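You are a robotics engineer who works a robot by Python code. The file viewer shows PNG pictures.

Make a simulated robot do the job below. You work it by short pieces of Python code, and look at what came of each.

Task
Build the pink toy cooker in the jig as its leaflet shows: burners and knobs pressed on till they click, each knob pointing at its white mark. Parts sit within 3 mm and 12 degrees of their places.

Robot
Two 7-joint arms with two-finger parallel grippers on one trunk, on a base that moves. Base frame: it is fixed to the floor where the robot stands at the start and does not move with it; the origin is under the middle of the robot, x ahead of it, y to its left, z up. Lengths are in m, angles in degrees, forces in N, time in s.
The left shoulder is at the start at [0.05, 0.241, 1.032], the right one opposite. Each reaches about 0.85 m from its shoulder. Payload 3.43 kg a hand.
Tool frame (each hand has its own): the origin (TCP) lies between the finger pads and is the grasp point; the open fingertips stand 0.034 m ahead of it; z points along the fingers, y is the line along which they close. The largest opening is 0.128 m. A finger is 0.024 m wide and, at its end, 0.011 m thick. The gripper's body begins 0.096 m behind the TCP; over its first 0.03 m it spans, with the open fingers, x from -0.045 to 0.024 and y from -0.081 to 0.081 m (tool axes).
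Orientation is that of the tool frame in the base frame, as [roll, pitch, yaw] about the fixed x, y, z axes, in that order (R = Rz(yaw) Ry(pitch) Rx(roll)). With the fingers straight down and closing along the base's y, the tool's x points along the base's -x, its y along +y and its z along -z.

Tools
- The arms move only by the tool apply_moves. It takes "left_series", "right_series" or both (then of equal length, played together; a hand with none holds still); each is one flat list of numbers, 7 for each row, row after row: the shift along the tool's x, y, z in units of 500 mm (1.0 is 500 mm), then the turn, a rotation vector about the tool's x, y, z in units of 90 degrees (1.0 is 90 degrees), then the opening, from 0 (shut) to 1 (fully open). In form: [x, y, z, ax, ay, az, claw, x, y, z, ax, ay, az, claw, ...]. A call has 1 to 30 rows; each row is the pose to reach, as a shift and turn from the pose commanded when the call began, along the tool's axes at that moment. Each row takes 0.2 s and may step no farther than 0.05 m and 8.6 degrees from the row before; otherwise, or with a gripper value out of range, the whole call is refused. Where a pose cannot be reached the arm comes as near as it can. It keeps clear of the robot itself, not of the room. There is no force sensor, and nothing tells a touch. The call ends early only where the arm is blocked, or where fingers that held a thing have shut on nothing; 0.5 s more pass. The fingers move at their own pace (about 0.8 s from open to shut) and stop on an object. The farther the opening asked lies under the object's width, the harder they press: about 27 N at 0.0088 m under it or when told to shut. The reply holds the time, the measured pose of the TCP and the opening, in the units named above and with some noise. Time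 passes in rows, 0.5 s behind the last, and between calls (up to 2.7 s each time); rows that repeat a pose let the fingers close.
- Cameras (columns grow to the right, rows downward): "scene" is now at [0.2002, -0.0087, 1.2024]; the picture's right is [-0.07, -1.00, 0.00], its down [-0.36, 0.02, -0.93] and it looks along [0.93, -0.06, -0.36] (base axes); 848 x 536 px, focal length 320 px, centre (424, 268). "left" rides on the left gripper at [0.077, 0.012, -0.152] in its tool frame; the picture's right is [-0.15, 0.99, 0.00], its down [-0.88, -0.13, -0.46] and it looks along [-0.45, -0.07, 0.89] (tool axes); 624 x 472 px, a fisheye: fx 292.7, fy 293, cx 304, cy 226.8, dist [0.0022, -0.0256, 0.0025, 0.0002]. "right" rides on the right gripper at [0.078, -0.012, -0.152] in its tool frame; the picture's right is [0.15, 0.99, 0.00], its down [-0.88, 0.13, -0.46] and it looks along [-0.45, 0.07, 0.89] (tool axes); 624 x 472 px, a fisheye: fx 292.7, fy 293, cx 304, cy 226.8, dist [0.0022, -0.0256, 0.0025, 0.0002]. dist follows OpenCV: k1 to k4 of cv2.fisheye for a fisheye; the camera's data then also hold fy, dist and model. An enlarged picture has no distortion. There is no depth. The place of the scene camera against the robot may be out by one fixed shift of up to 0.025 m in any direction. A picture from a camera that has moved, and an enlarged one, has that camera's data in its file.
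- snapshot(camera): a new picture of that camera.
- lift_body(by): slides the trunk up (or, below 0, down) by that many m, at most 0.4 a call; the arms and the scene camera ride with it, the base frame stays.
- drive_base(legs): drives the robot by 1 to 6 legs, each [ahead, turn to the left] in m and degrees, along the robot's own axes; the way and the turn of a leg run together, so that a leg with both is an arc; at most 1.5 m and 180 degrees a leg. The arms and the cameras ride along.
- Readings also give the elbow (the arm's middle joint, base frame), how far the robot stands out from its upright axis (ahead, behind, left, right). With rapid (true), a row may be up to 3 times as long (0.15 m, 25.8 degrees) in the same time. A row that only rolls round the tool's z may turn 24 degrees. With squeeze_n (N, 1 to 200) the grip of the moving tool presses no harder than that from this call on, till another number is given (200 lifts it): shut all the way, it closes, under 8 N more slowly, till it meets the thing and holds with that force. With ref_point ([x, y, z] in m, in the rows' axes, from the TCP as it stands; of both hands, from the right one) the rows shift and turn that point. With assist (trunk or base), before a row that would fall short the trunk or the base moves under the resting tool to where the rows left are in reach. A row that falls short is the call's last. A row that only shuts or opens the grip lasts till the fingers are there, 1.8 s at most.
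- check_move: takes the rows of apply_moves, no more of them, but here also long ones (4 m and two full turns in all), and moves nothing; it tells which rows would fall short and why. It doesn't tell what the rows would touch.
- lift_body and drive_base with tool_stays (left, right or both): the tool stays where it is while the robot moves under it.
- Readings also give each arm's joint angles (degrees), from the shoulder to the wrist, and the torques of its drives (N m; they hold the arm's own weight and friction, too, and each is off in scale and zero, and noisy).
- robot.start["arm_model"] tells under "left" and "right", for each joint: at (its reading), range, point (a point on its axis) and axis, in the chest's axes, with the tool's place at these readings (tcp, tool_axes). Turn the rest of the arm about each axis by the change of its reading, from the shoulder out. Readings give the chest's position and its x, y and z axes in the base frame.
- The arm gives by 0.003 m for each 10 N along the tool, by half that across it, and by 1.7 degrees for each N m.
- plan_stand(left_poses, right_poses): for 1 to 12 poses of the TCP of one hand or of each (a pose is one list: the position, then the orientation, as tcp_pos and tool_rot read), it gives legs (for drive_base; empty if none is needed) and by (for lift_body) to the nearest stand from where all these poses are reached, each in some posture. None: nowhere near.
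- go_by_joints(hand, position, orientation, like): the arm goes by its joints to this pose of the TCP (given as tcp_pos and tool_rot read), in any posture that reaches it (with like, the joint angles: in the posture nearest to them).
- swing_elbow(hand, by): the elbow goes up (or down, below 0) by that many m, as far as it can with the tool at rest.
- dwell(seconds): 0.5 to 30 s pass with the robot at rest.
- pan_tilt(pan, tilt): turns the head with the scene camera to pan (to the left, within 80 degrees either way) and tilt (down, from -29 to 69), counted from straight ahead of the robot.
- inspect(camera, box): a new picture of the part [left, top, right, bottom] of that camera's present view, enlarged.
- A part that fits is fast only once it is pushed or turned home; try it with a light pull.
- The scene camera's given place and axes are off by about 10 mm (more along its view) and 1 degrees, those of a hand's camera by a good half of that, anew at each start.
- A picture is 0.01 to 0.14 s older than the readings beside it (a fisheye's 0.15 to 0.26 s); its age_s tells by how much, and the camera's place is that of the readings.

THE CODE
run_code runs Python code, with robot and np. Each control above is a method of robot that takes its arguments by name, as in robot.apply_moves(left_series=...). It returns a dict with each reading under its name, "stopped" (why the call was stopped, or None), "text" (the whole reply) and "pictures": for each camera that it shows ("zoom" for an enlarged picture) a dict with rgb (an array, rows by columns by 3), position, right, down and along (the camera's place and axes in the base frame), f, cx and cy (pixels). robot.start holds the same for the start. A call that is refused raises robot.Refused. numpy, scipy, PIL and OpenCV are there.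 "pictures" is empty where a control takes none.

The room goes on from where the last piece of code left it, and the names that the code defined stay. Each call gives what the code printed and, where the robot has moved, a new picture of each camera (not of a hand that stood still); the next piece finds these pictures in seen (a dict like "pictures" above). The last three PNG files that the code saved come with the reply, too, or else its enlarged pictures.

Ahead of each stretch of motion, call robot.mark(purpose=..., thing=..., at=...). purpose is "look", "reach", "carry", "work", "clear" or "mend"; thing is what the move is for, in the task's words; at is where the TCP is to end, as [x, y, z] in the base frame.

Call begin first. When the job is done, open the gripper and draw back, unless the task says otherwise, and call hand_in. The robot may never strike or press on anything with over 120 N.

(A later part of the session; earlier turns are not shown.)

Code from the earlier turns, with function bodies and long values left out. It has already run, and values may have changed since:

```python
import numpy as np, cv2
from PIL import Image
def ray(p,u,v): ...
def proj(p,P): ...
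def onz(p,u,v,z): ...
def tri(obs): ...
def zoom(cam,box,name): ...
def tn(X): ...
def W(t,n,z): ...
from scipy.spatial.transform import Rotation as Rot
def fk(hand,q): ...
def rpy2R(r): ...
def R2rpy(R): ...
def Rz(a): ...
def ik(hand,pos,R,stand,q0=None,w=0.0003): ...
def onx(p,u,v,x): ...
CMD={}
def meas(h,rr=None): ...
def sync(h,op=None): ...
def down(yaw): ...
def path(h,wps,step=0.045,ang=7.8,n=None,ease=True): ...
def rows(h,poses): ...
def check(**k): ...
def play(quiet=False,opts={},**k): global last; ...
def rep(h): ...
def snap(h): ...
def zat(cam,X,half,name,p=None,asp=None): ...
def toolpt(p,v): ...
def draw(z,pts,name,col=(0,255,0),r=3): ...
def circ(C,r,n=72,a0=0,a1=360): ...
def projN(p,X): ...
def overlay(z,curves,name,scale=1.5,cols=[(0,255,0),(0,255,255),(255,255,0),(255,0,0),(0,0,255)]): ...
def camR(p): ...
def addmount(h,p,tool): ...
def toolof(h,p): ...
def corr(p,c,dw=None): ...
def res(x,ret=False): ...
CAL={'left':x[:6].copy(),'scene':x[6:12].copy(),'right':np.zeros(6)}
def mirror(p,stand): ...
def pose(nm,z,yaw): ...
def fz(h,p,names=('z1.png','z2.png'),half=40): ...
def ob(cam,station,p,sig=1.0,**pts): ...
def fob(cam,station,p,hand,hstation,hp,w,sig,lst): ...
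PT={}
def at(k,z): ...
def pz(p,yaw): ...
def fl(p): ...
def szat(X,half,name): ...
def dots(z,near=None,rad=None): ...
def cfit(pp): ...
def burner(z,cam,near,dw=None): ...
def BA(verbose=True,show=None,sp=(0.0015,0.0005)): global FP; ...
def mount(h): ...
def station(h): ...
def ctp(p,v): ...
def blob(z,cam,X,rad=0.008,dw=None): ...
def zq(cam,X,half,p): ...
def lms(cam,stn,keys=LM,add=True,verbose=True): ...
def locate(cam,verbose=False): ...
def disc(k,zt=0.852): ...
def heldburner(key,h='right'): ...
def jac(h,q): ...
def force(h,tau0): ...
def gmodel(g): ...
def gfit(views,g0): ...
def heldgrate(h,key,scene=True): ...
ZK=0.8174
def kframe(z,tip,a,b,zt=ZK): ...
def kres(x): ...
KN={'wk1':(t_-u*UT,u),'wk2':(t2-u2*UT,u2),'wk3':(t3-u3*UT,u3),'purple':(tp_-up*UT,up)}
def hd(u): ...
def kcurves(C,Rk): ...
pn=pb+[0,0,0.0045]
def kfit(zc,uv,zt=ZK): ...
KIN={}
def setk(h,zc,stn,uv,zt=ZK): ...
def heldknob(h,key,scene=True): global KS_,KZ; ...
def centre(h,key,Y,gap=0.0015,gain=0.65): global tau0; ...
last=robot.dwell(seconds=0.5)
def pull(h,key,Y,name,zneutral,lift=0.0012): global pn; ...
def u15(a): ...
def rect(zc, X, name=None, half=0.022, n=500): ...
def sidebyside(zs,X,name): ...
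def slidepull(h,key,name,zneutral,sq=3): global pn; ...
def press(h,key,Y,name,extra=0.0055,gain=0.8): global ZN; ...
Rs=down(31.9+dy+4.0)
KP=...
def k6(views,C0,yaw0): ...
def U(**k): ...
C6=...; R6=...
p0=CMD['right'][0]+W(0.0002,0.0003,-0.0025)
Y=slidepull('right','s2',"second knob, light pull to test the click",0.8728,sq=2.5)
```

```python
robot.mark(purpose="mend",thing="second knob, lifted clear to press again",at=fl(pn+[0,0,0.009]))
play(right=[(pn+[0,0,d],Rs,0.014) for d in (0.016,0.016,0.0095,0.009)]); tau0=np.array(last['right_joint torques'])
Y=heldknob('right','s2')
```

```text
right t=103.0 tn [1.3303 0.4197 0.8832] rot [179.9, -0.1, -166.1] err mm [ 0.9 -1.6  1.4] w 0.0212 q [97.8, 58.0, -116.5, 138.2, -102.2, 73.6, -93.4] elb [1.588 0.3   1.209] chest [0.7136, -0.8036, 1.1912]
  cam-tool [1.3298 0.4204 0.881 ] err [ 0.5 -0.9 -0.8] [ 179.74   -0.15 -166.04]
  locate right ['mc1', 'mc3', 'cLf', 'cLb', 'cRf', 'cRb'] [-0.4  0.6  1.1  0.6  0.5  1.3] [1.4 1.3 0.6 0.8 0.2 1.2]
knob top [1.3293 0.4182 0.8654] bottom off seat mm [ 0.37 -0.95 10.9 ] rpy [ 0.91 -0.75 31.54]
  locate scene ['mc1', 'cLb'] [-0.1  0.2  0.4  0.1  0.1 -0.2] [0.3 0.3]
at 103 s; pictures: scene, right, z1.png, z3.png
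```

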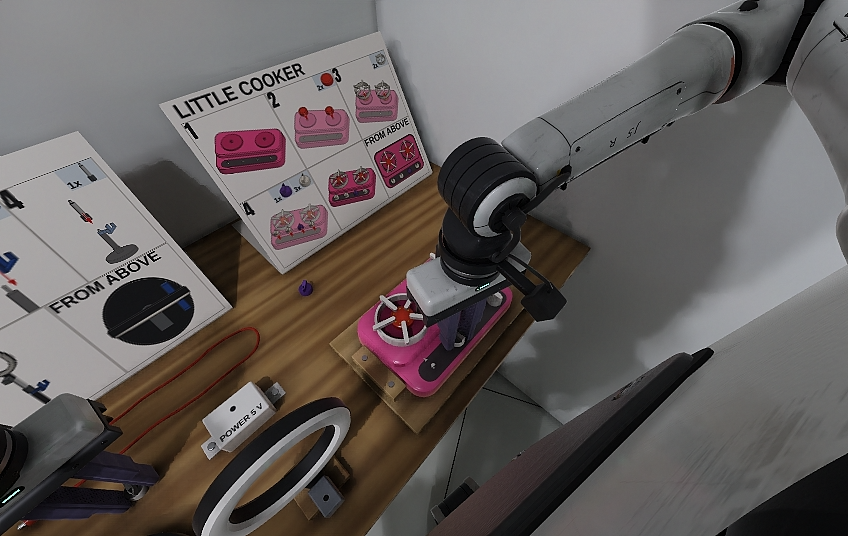

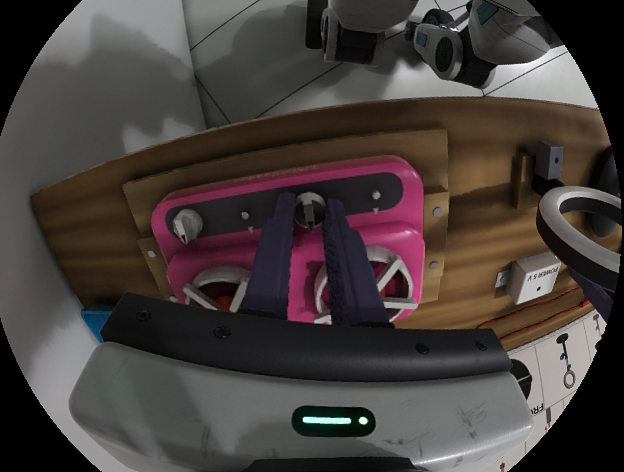

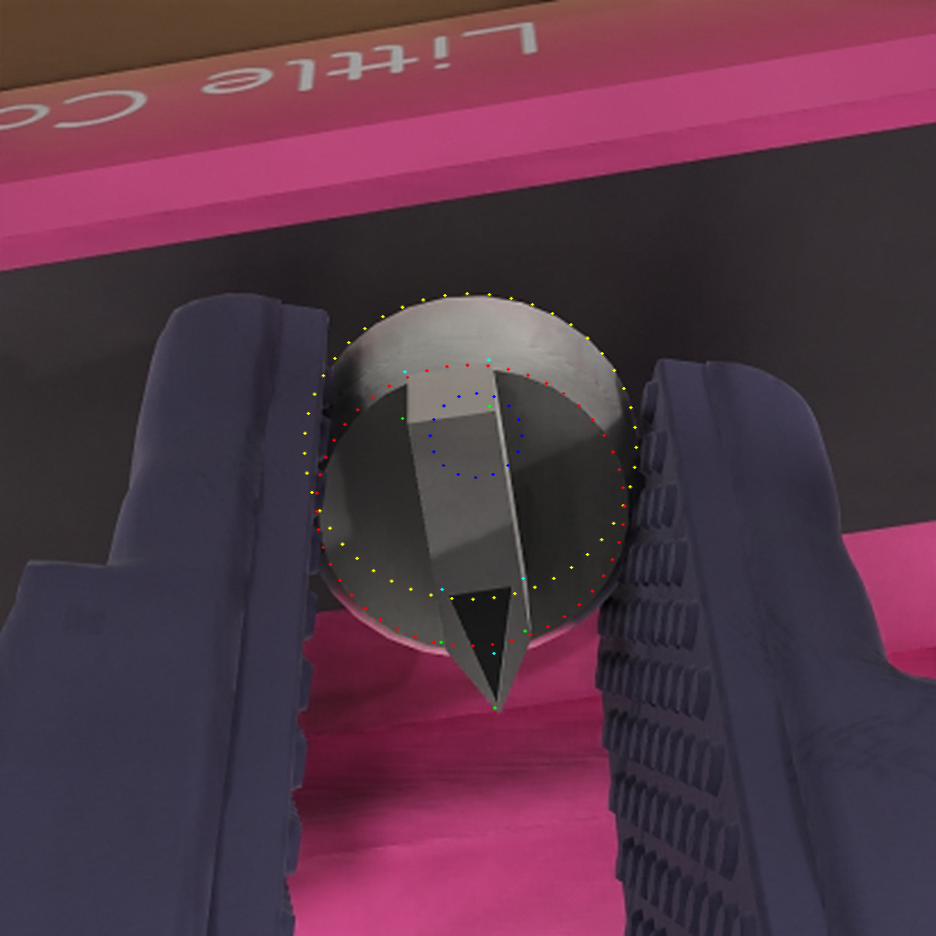

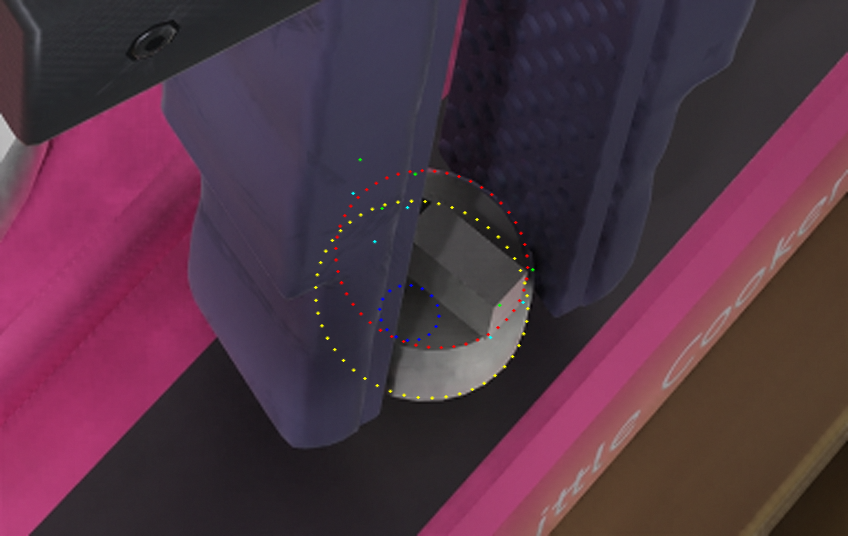

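```python
pn=pn+W(-0.0002,0.0005,0)
robot.mark(purpose="mend",thing="second knob, slipped on its shaft",at=fl(pn+[0,0,0.002]))
play(right=[(pn+[0,0,d],Rs,0.014) for d in (0.0068,0.0035,0.002)]); force('right',tau0)
Y=heldknob('right','s2'); K0=KS_
if Y[2]<0.8365+0.0045:
    pc0=CMD['right'][0].copy()
    play(right=[(pc0,Rs,0.034)])
    Rf=down(211.7); pf=at('s2',0.8845)+W(0.0003,0.0002,0)
    play(right=[((pc0+pf)/2,down(200),0.034),(pf,down(207),0.034),(pf,Rf,0.034)])
    p=station('right'); dr=locate('right'); ds=locate('scene')
    KZ=corr(zat('right',at('s2',0.845),45,'z1.png',corr(p,CAL['right'])),CAL['right'],dr); overlay(KZ,kcurves(at('s2',0.8545),Rz(31.5)),'z1.png',1.5)
    KS_=corr(szat(at('s2',0.845),32,'z3.png'),CAL['scene'],ds); overlay(KS_,kcurves(at('s2',0.8545),Rz(31.5)),'z3.png',1.4)
    print(tn(p['ctool'][0]+dr[3:]))
```

```text
right t=103.8 tn [1.3295 0.4202 0.8752] rot [179.9, -0.1, -166.1] err mm [ 0.4 -1.6  0.4] w 0.0212 q [96.8, 57.6, -116.9, 137.7, -103.4, 73.1, -93.1] elb [1.589 0.297 1.202] chest [0.7136, -0.8036, 1.1912]
  dtau [ 0.17  0.92  0.    0.67  0.   -0.05 -0.05] force by hand (t,n,z) [-0.3 -0.4  1.1]
  cam-tool [1.3299 0.4209 0.8756] err [ 0.7 -0.9  0.8] [ 179.75   -0.14 -166.07]
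  locate right ['mc1', 'mc3', 'cLf', 'cLb', 'cRf'] [-0.8  0.4  1.3  0.5  1.5 -0.6] [1.4 0.8 0.7 1.  0.6]
knob top [1.3284 0.4191 0.8582] bottom off seat mm [-0.46 -0.01  3.66] rpy [ 0.88 -0.75 31.52]
  locate scene ['mc1', 'cLb'] [-0.1  0.2  0.5  0.   0.1 -0.2] [0.3 0.3]
right t=104.8 tn [1.3294 0.4201 0.8752] rot [179.9, -0.1, -166.1] err mm [ 0.3 -1.7  0.4] w 0.0343 q [96.8, 57.6, -116.9, 137.8, -103.4, 73.1, -93.1] elb [1.589 0.297 1.202] chest [0.7136, -0.8036, 1.1912]
right t=105.8 tn [1.3294 0.4183 0.8855] rot [179.8, -0.1, -148.4] err mm [ 0.5 -1.3  1. ] w 0.0343 q [100.0, 57.5, -118.5, 138.7, -101.7, 72.7, -110.4] elb [1.588 0.299 1.214] chest [0.7124, -0.8034, 1.1922]
  cam-tool [1.3284 0.4192 0.8857] err [-0.5 -0.4  1.2] [ 179.83    0.03 -148.34]
  locate right ['mc1', 'mc3', 'cLf', 'cLb'] [ -0.    2.2 -31.8  -1.1   2.2  -1.1] [1.7 0.7 0.4 1. ]
  locate scene ['mc1', 'cLf', 'cLb'] [-0.2  0.1  0.4  0.  -0.  -0.2] [0.2 0.1 0.2]
[1.3259 0.4194 0.8846]
at 106 s; pictures: scene, right, z1.png, z3.png
```

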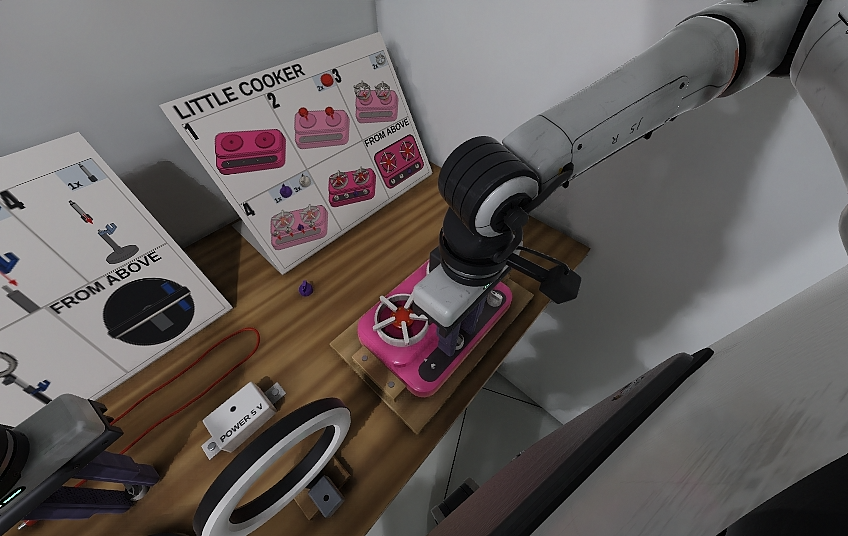

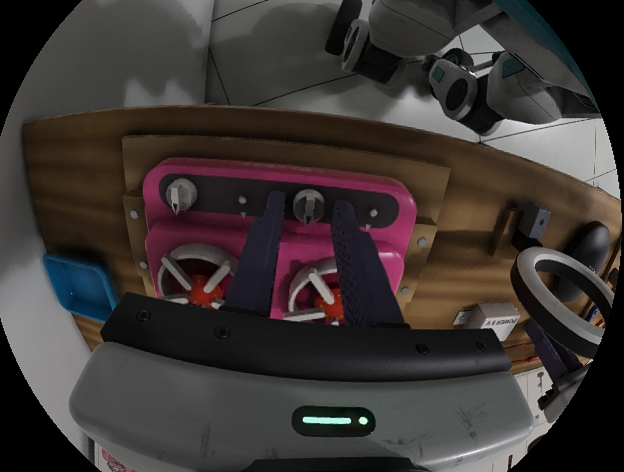

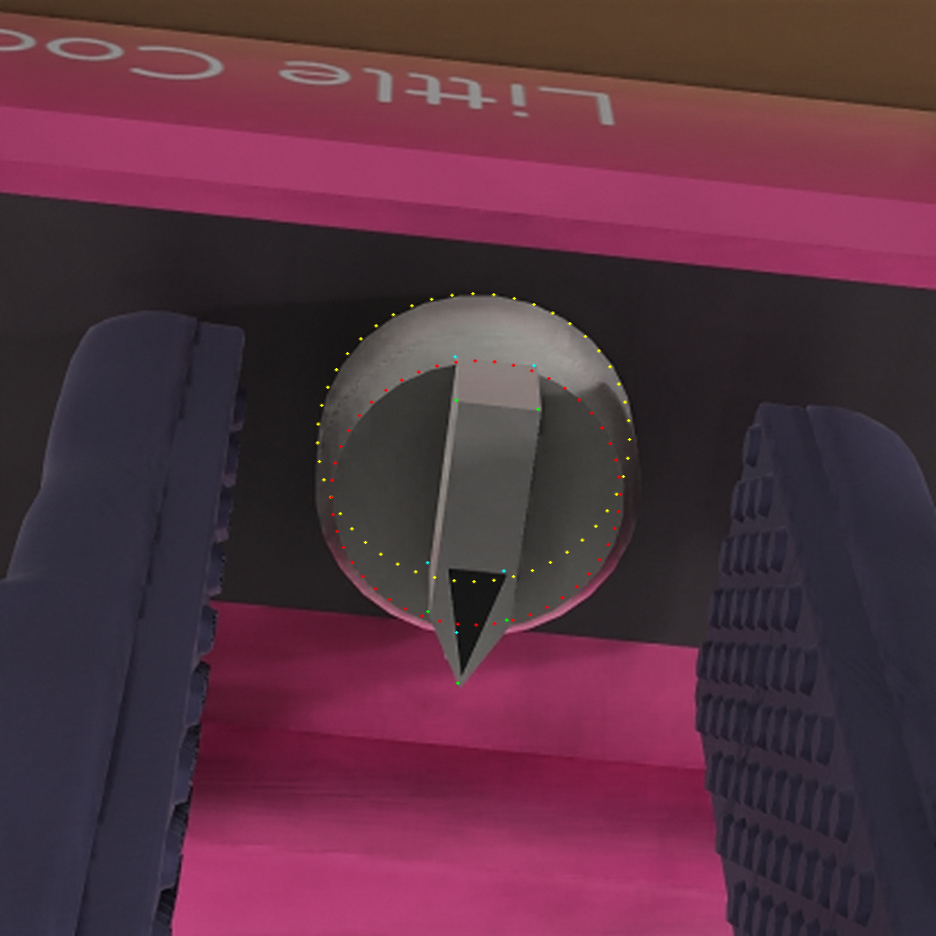

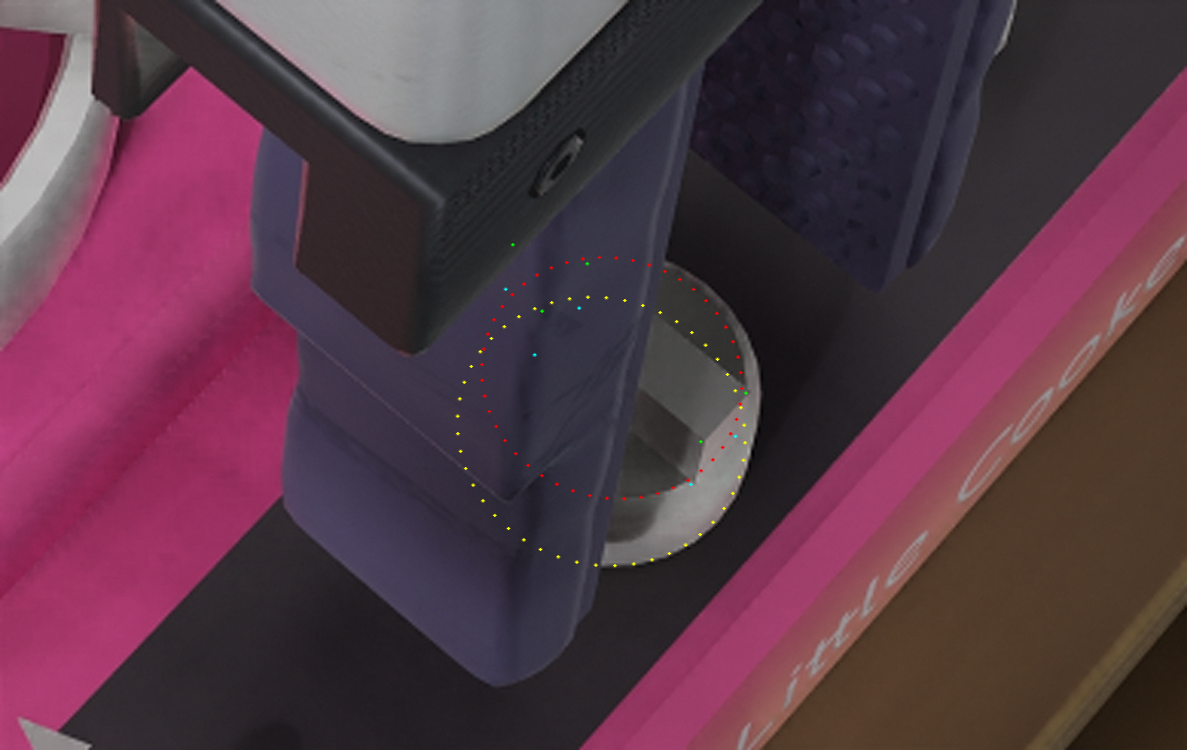

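```python
p=snap('right'); Image.fromarray(p['rgb']).save('z2.png')
ds=locate('scene'); zs=szat(at('s2',0.85),50,'z3.png')
pc=corr(p,CAL['right']); zr=zat('right',at('s2',0.846),60,'z1.png',pc)
print(tn(CMD['right'][0]), KN, ZK)
```

```text
locate scene ['mc1', 'cLf', 'cLb'] [-0.2  0.1  0.4  0.  -0.  -0.2] [0.3 0.1 0.2]
[1.3289 0.4196 0.8845] {'wk1': (array([ 0.9936, -0.4745,  0.8174]), array([-0.7945, -0.6072,  0.    ])), 'wk2': (array([ 1.2239, -1.0659,  0.8174]), array([0.554 , 0.8325, 0.    ])), 'wk3': (array([ 1.185 , -1.1482,  0.8174]), array([ 0.9494, -0.3142,  0.    ])), 'purple': (array([ 1.2392, -0.6882,  0.8174]), array([-0.9827,  0.1854, -0.    ]))} 0.8174
at 106 s; pictures: z2.png, z3.png, z1.png
```

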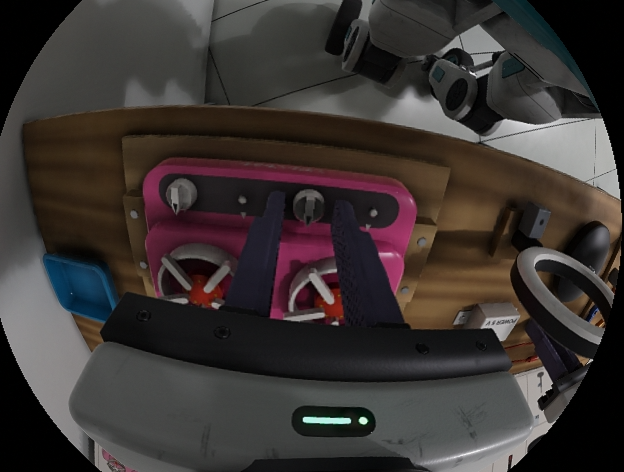

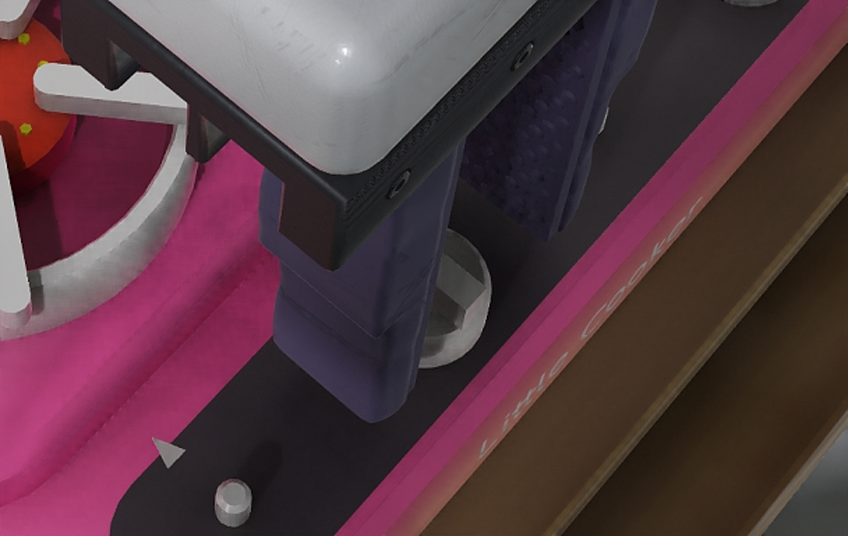

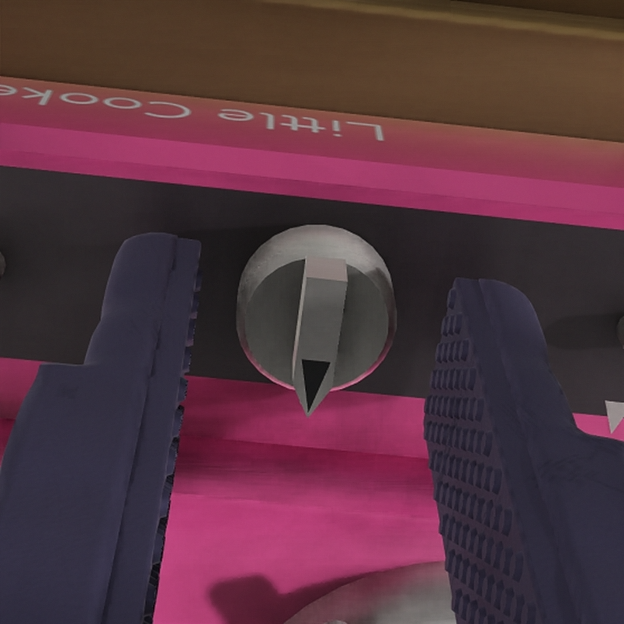

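```python
def truetool(h):
    p=snap(h); dr=locate(h); pc=corr(p,CAL[h],dr); p0=corr(p,CAL[h])
    tp,tR=toolof(h,p)
    dR=Rot.from_rotvec(dr[:3]).as_matrix()
    tp2=pc['position']+dR@(tp-p0['position']); tR2=dR@tR
    print('  tool',tn(tp),'->',tn(tp2),'tips',tn(tp2+tR2[:,2]*0.034),R2rpy(tR2).round(2)); return tp2,tR2,pc,dr
for i in range(3): tp,tR,pc,dr=truetool('right')
zr=zat('right',at('s2',0.846),45,'z1.png',pc); Z=corr(zr,CAL['right'],dr)
ft=[np.array([tp+tR@np.array([x,s*0.01715,0.034]) for x in np.linspace(-0.012,0.012,9)]) for s in (-1,1)]
overlay(Z,kcurves(at('s2',0.8545),Rz(31.9))+ft,'z1.png',1.5)
```

```text
  locate right ['mc1', 'mc3', 'cLf', 'cLb'] [ -0.    2.2 -31.7  -1.1   2.2  -1.1] [1.7 0.7 0.4 1. ]
  tool [1.3284 0.4192 0.8857] -> [1.3285 0.4196 0.8845] tips [1.3284 0.4195 0.8505] [ 179.76   -0.08 -150.16]
  locate right ['mc1', 'mc3', 'cLf', 'cLb'] [ -0.    2.2 -31.8  -1.1   2.2  -1.1] [1.7 0.7 0.4 1. ]
  tool [1.3284 0.4192 0.8857] -> [1.3285 0.4196 0.8845] tips [1.3284 0.4195 0.8505] [ 179.76   -0.08 -150.16]
  locate right ['mc1', 'mc3', 'cLf', 'cLb'] [ -0.    2.2 -31.8  -1.1   2.2  -1.1] [1.7 0.7 0.4 1. ]
  tool [1.3284 0.4192 0.8857] -> [1.3285 0.4196 0.8845] tips [1.3284 0.4195 0.8505] [ 179.76   -0.08 -150.16]
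at 106 s; pictures: z1.png
```

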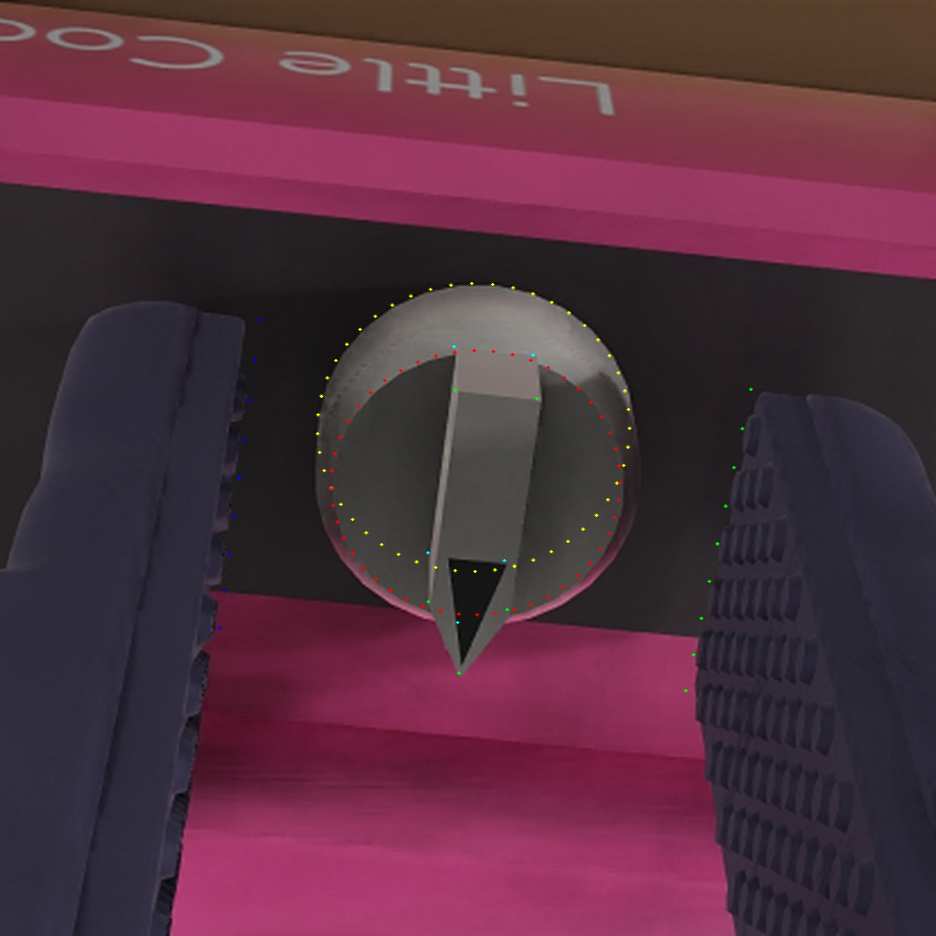

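```python
h='right'; p0=CMD[h][0].copy(); R_=CMD[h][1]
tau0=np.array(last['right_joint torques'])
robot.mark(purpose="work",thing="white knob",at=fl(np.r_[p0[:2],0.8805]))
Zs=lambda z: np.r_[p0[:2],z]
play(right=[(p0,R_,0.0)]+[(Zs(z),R_,0.0) for z in (0.881,0.877,0.8735,0.870)],opts=dict(squeeze_n=2.5))
force('right',tau0)
tp,tR,pc,dr=truetool('right')
zr=zat('right',at('s2',0.846),45,'z1.png',pc); Z=corr(zr,CAL['right'],dr)
overlay(Z,kcurves(at('s2',0.8545),Rz(31.9)),'z1.png',1.5)
ds=locate('scene'); zs=szat(at('s2',0.845),32,'z3.png'); KS_=corr(zs,CAL['scene'],ds); overlay(KS_,kcurves(at('s2',0.8545),Rz(31.9)),'z3.png',1.0)
```

```text
right t=108.9 tn [1.3284 0.4184 0.8826] rot [-179.8, 0.3, -148.1] err mm [-0.5 -1.1 12.6] w 0.0054 q [99.0, 57.1, -118.7, 138.3, -103.0, 72.5, -110.2] elb [1.589 0.301 1.213] chest [0.7107, -0.8032, 1.1924]
  dtau [-6.63 -0.86 -5.75 -1.22  0.   -1.15  0.02] force by hand (t,n,z) [ -4.4   1.7 -30.4]
  locate right ['mc1', 'mc3', 'cLf', 'cLb', 'cRf', 'cRb'] [-1.3  2.4  1.1  1.   0.5 -1. ] [1.7 1.7 0.8 1.2 0.4 1.4]
  tool [1.328  0.4198 0.8809] -> [1.328  0.4205 0.8796] tips [1.328  0.4206 0.8456] [-179.96    0.23 -148.17]
  locate scene ['mc1', 'cLf', 'cLb'] [-0.1  0.2  0.4 -0.   0.  -0.1] [0.2 0.  0.2]
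at 109 s; pictures: scene, right, z1.png, z3.png
```

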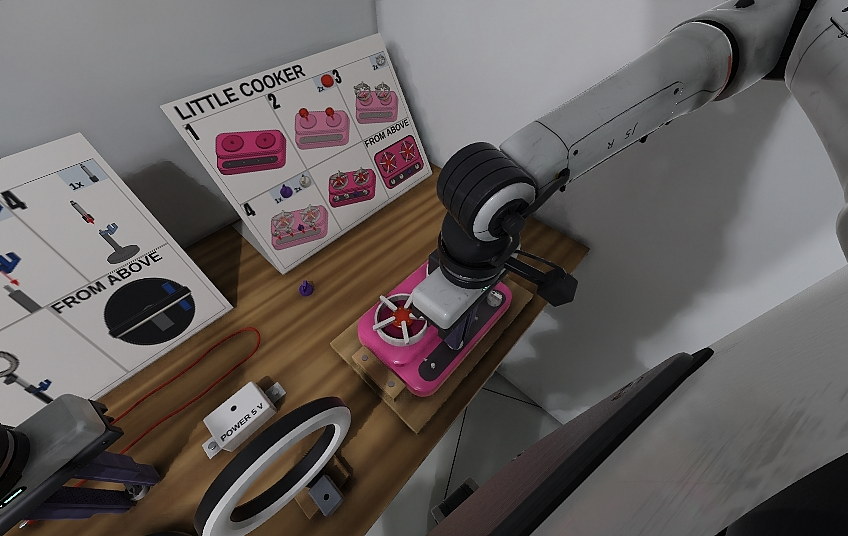

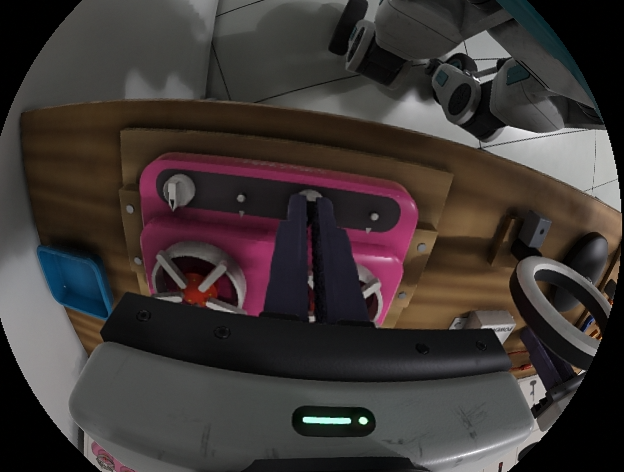

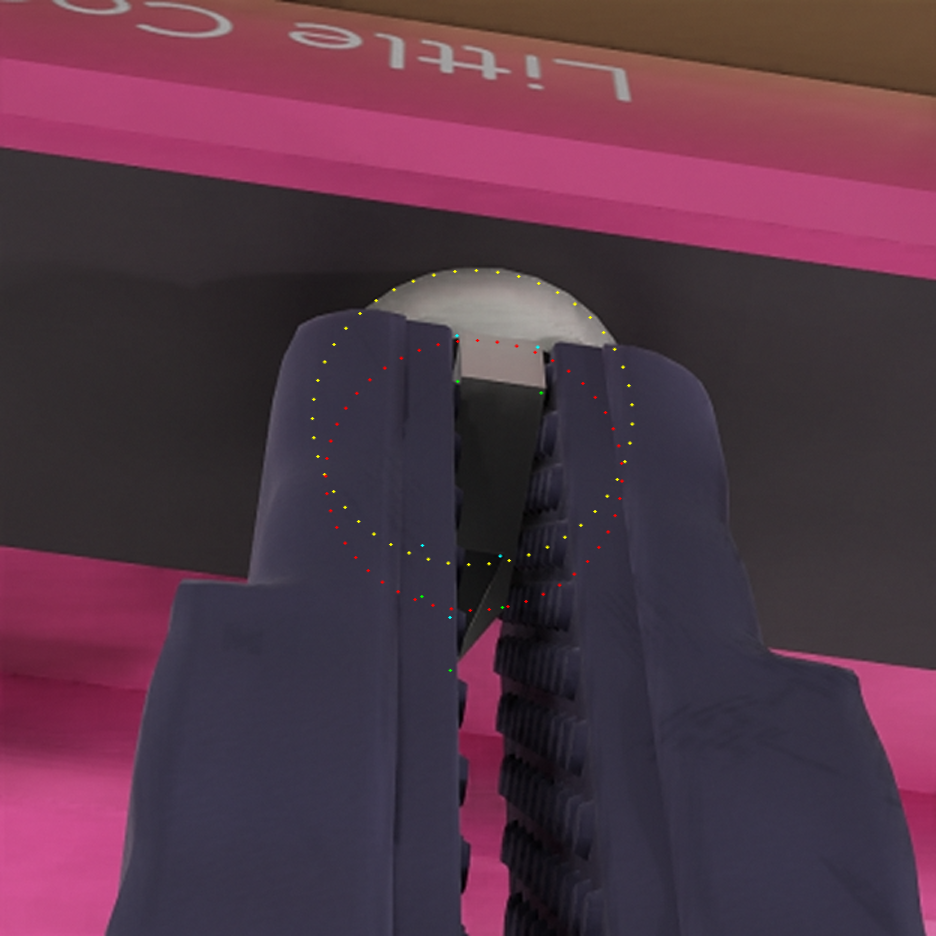

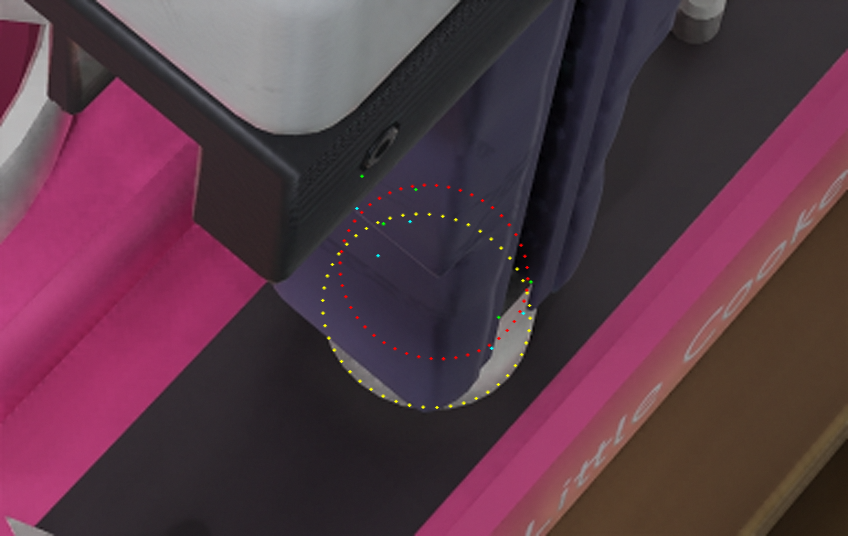

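```python
K0=KS_
robot.mark(purpose="work",thing="white knob",at=fl(Zs(0.886)))
play(right=[(Zs(z),R_,0.0) for z in (0.875,0.8795,0.8825,0.885,0.886)])
force('right',tau0)
def knobview(h,key,K0=None):
    global KS_,Z
    tp,tR,pc,dr=truetool(h)
    zr=zat(h,at(key,0.846),45,'z1.png',pc); Z=corr(zr,CAL[h],dr)
    overlay(Z,kcurves(at(key,0.8545),Rz(31.9)),'z1.png',1.5)
    ds=locate('scene'); zs=szat(at(key,0.845),32,'z3.png'); KS_=corr(zs,CAL['scene'],ds); overlay(KS_,kcurves(at(key,0.8545),Rz(31.9)),'z3.png',1.0)
    if K0 is not None: sidebyside([K0,KS_],at(key,0.846),'z2.png')
    return tp,tR
knobview('right','s2',K0)
```

```text
right t=110.1 tn [1.3283 0.418  0.8868] rot [179.9, -0.1, -148.3] err mm [-0.6 -1.6  0.8] w 0.0053 q [99.8, 57.7, -117.9, 138.7, -101.3, 73.1, -110.8] elb [1.59  0.294 1.214] chest [0.7125, -0.8027, 1.1931]
  dtau [ 0.04  0.93  0.01 -0.11 -0.08  0.08  0.02] force by hand (t,n,z) [0.5 0.2 0.1]
  locate right ['mc1', 'mc3', 'cLf', 'cLb', 'cRf', 'cRb'] [-0.5  2.  -0.   1.3  0.1 -4. ] [1.3 1.2 0.6 0.5 0.3 0.9]
  tool [1.3281 0.4191 0.8869] -> [1.3286 0.42   0.8828] tips [1.3285 0.4199 0.8488] [ 179.83   -0.21 -148.27]
  locate scene ['mc1', 'cLf', 'cLb'] [-0.2  0.2  0.6  0.   0.  -0.2] [0.4 0.1 0.2]
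at 110 s; pictures: scene, right, z1.png, z3.png, z2.png
```

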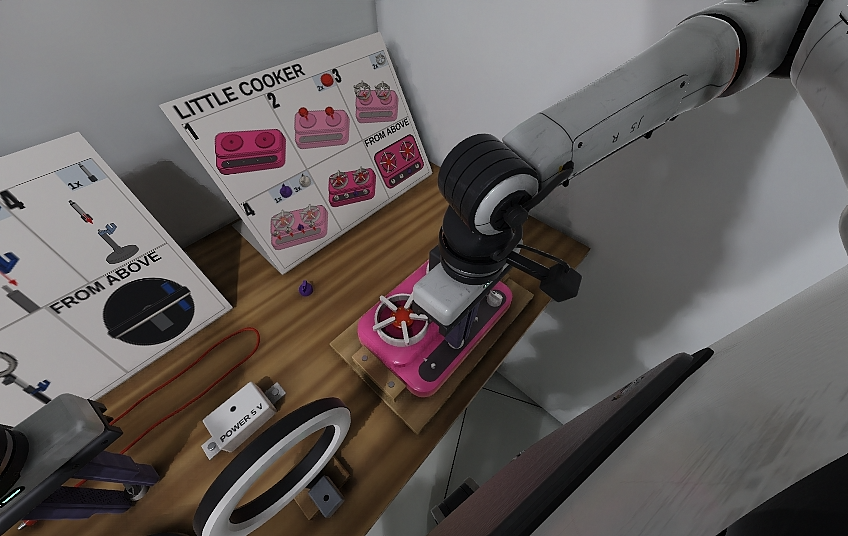

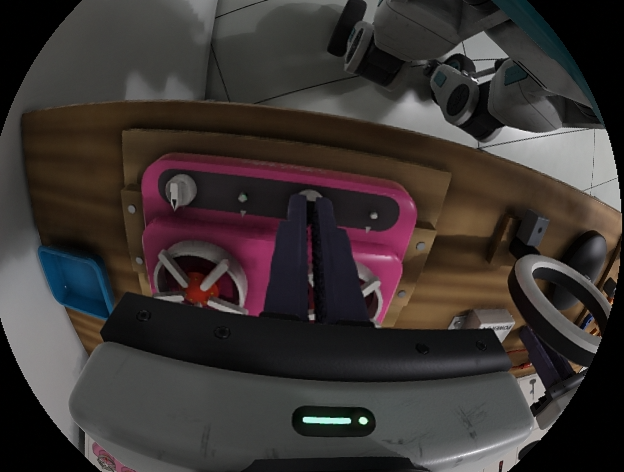

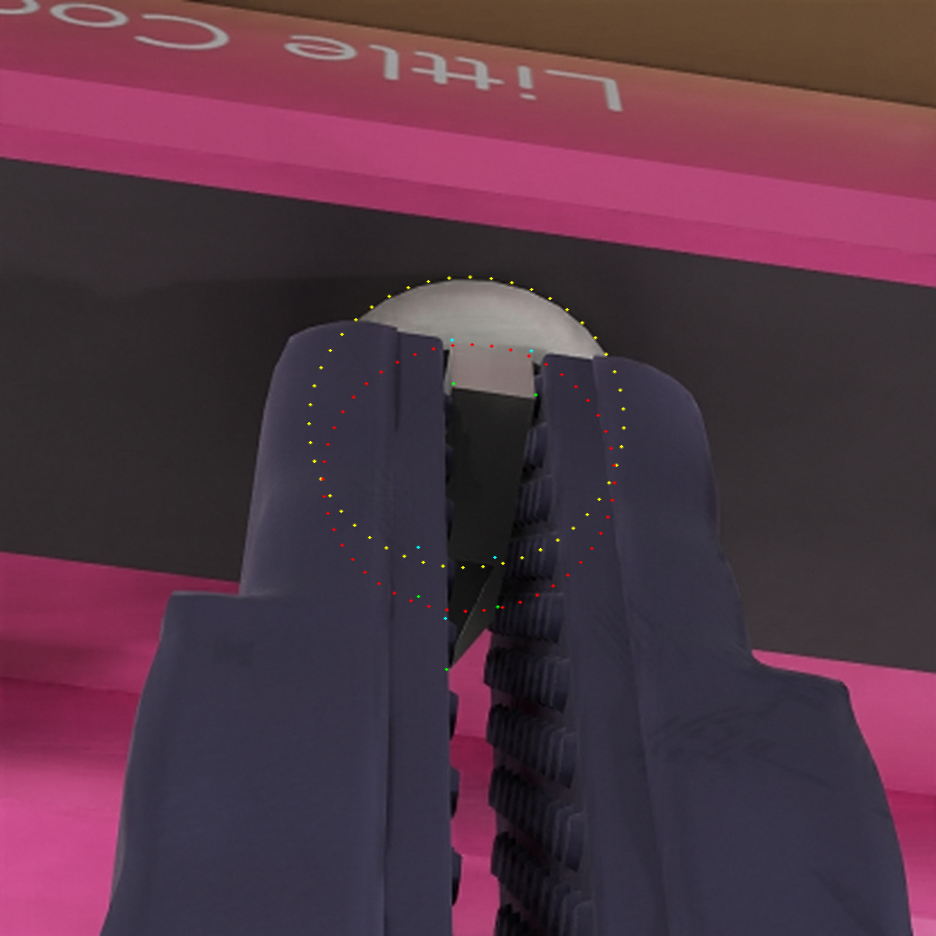

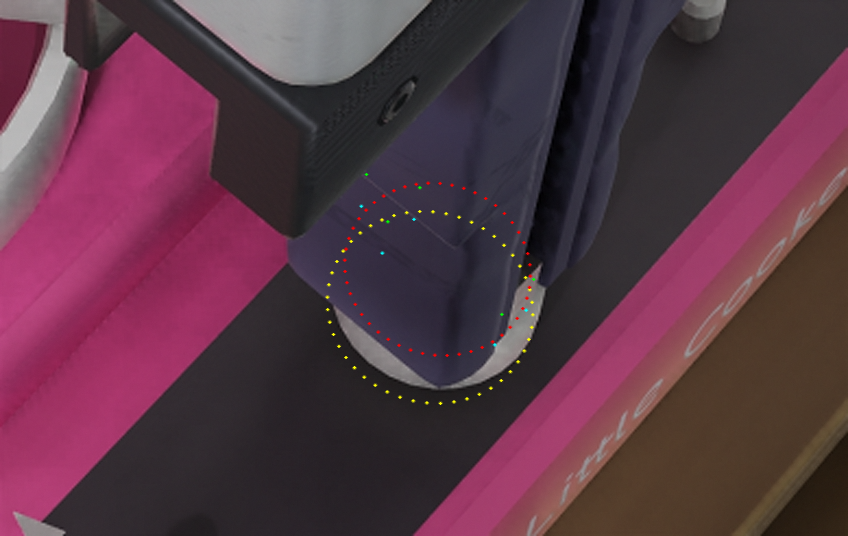

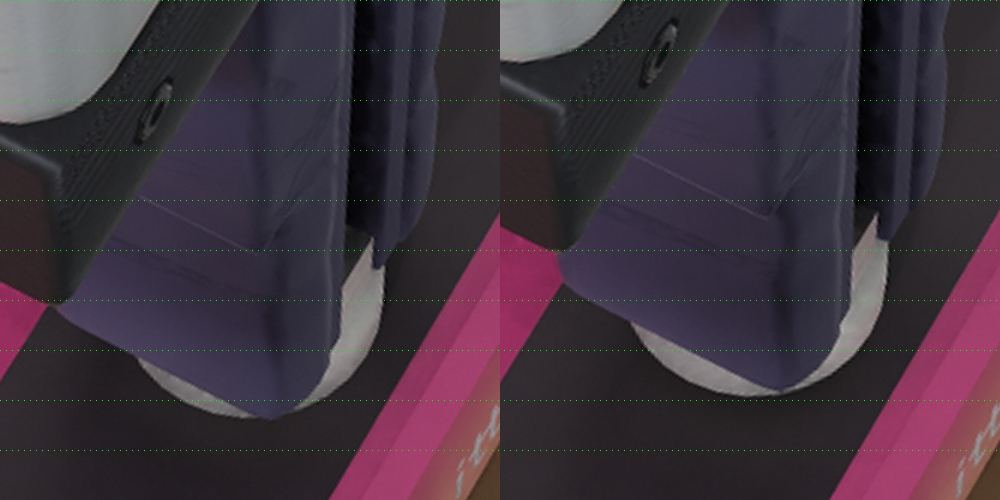

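```python
import linecache
fn=press.__code__.co_filename; print(fn, slidepull.__code__.co_filename, knobview.__code__.co_filename)
z=zoom('scene',[255,170,345,260],'z1.png'); z=zoom('scene',[320,115,435,215],'z2.png'); z=zoom('scene',[275,50,410,160],'z3.png')
```

```text
code83 code78 code97
at 110 s; pictures: z1.png, z2.png, z3.png
```

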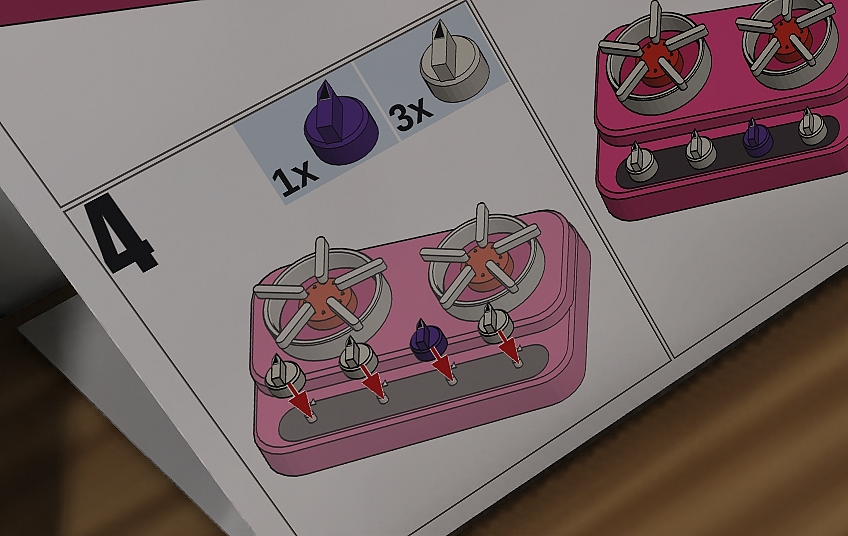

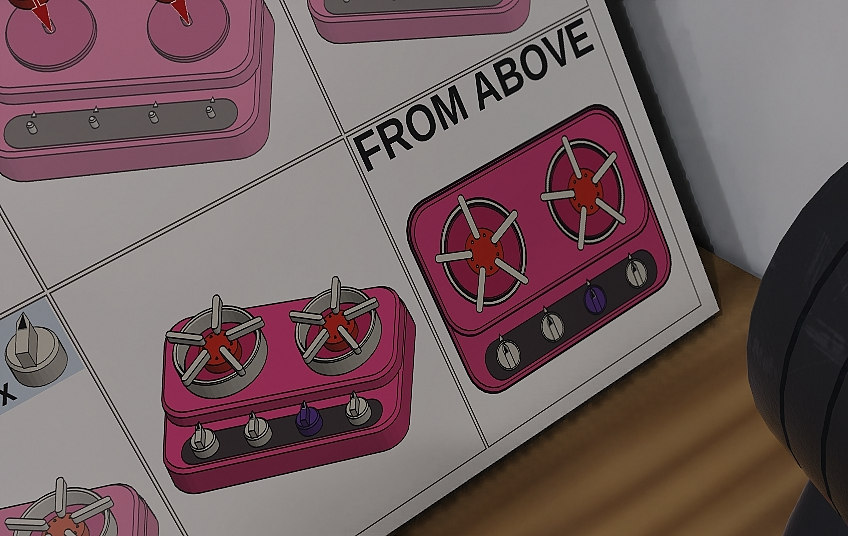

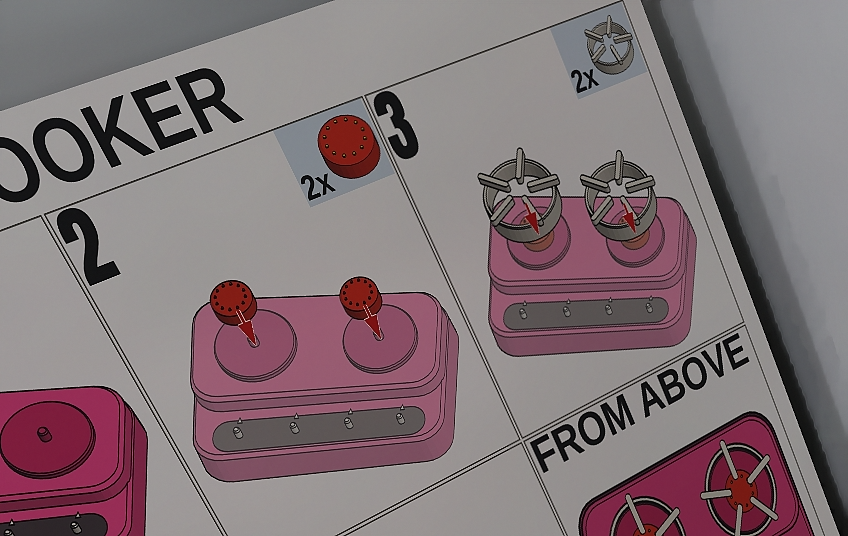

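```python
robot.mark(purpose="mend",thing="second knob, lifted clear to press again",at=fl(Zs(0.889)))
play(right=[(Zs(z),R_,0.0) for z in (0.896,0.908,0.908,0.897,0.8895,0.889)])
tau0=np.array(last['right_joint torques'])
def finview(h,key,K0=None,dz=None):
    global KS_,Z
    tp,tR,pc,dr=truetool(h)
    top=at(key,0.8545+(tp[2]-0.8803 if dz is None else dz))
    cv_=kcurves(top,Rz(31.9))+[circ(PT[key],0.0033,16)]
    zr=zat(h,at(key,0.846),45,'z1.png',pc); Z=corr(zr,CAL[h],dr); overlay(Z,cv_,'z1.png',1.5)
    ds=locate('scene'); zs=szat(at(key,0.845),32,'z3.png'); KS_=corr(zs,CAL['scene'],ds); overlay(KS_,cv_,'z3.png',1.4)
    if K0 is not None: sidebyside([K0,KS_],at(key,0.846),'z2.png')
    return tp,tR
KP30=K0
finview('right','s2')
```

```text
right t=111.4 tn [1.3297 0.4179 0.8909] rot [179.9, -0.1, -148.3] err mm [ 0.8 -1.6  1.9] w 0.0053 q [99.8, 58.3, -117.0, 138.9, -100.7, 73.9, -111.1] elb [1.589 0.293 1.213] chest [0.7125, -0.8027, 1.1932]
  locate right ['mc1', 'mc3', 'cLf', 'cLb', 'cRf', 'cRb'] [-1.3  0.5  0.5  0.9  0.1  1.4] [1.4 1.5 0.6 1.  0.9 1. ]
  tool [1.3302 0.4193 0.8887] -> [1.3306 0.4199 0.8899] tips [1.3305 0.4198 0.8559] [ 179.87   -0.13 -148.25]
  locate scene ['mc1', 'cLf', 'cLb'] [-0.2  0.2  0.4  0.   0.  -0.2] [0.3 0.  0.3]
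at 111 s; pictures: scene, right, z1.png, z3.png
```

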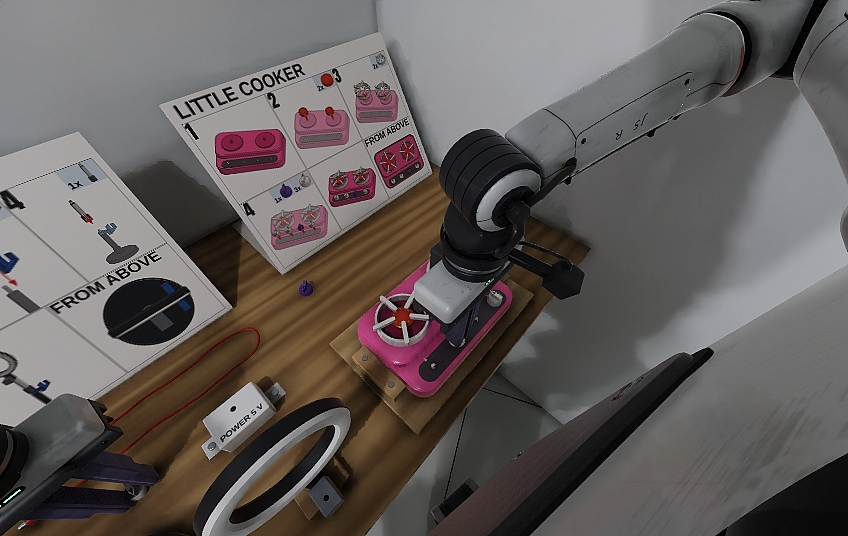

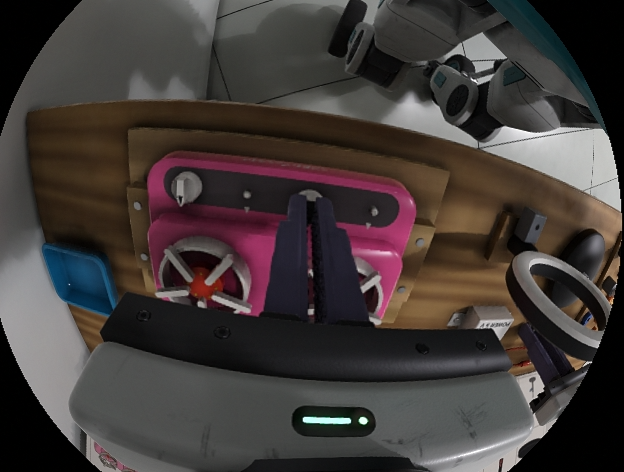

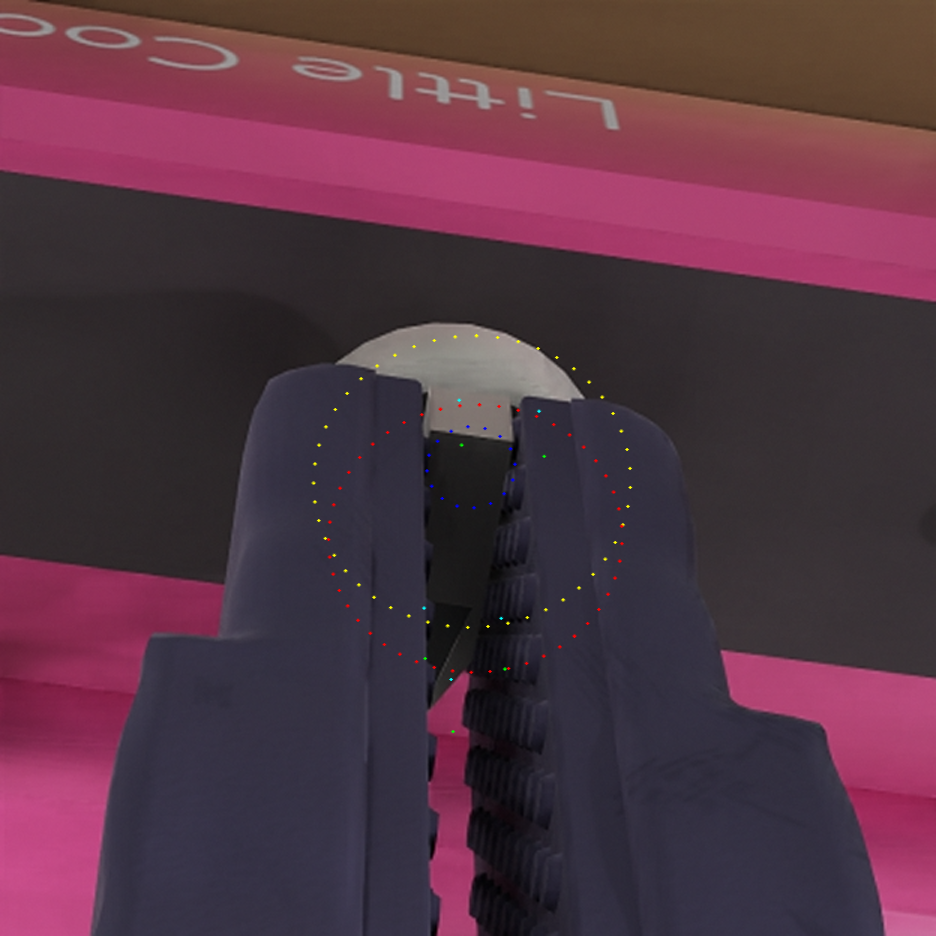

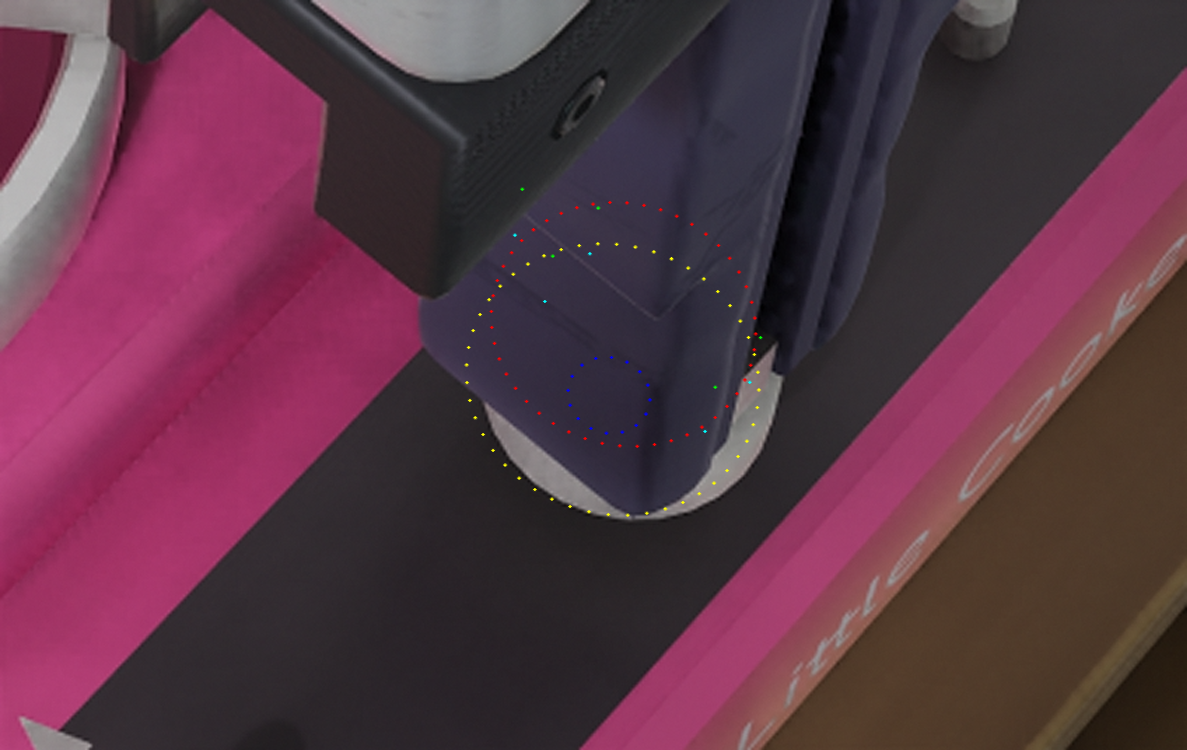

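```python
print(KP)
u14=lambda a: tuple((np.array(a)+0.5)/1.4-0.5)
Xc,e=tri([(Z,*u15((430,431))),(KS_,*u14((774,344)))]); print(tn(Xc),e)
print(tn(at('s2',0.8545)+Rz(31.9)@np.array([-10.45,-2.8,0])/1000))
Image.fromarray(KS_['rgb']).resize((848*3,536*3),Image.BICUBIC).crop((950,550,1850,1200)).save('z3.png')
Image.fromarray(Z['rgb']).resize((624*3,624*3),Image.BICUBIC).crop((600,600,1300,1500)).save('z1.png')
```

```text
{'tip': [11.1, 0, 0], 'bR': [-10.45, -2.8, 0], 'bL': [-10.45, 2.8, 0], 'fR': [-10.45, -2.8, -8], 'fL': [-10.45, 2.8, -8], 'tR': [1.7, -2.05, 0], 'tL': [1.7, 2.05, 0], 'apex': [10.05, 0, 0], 'ftip': [11.1, 0, -8], 'sR': [5.7, -2.8, 0], 'sL': [5.7, 2.8, 0]}
[1.3332 0.4089 0.8612] [0.0005323663516867707, 0.0005323663516861829]
[1.3314 0.4089 0.8545]
at 111 s; pictures: z3.png, z1.png
```

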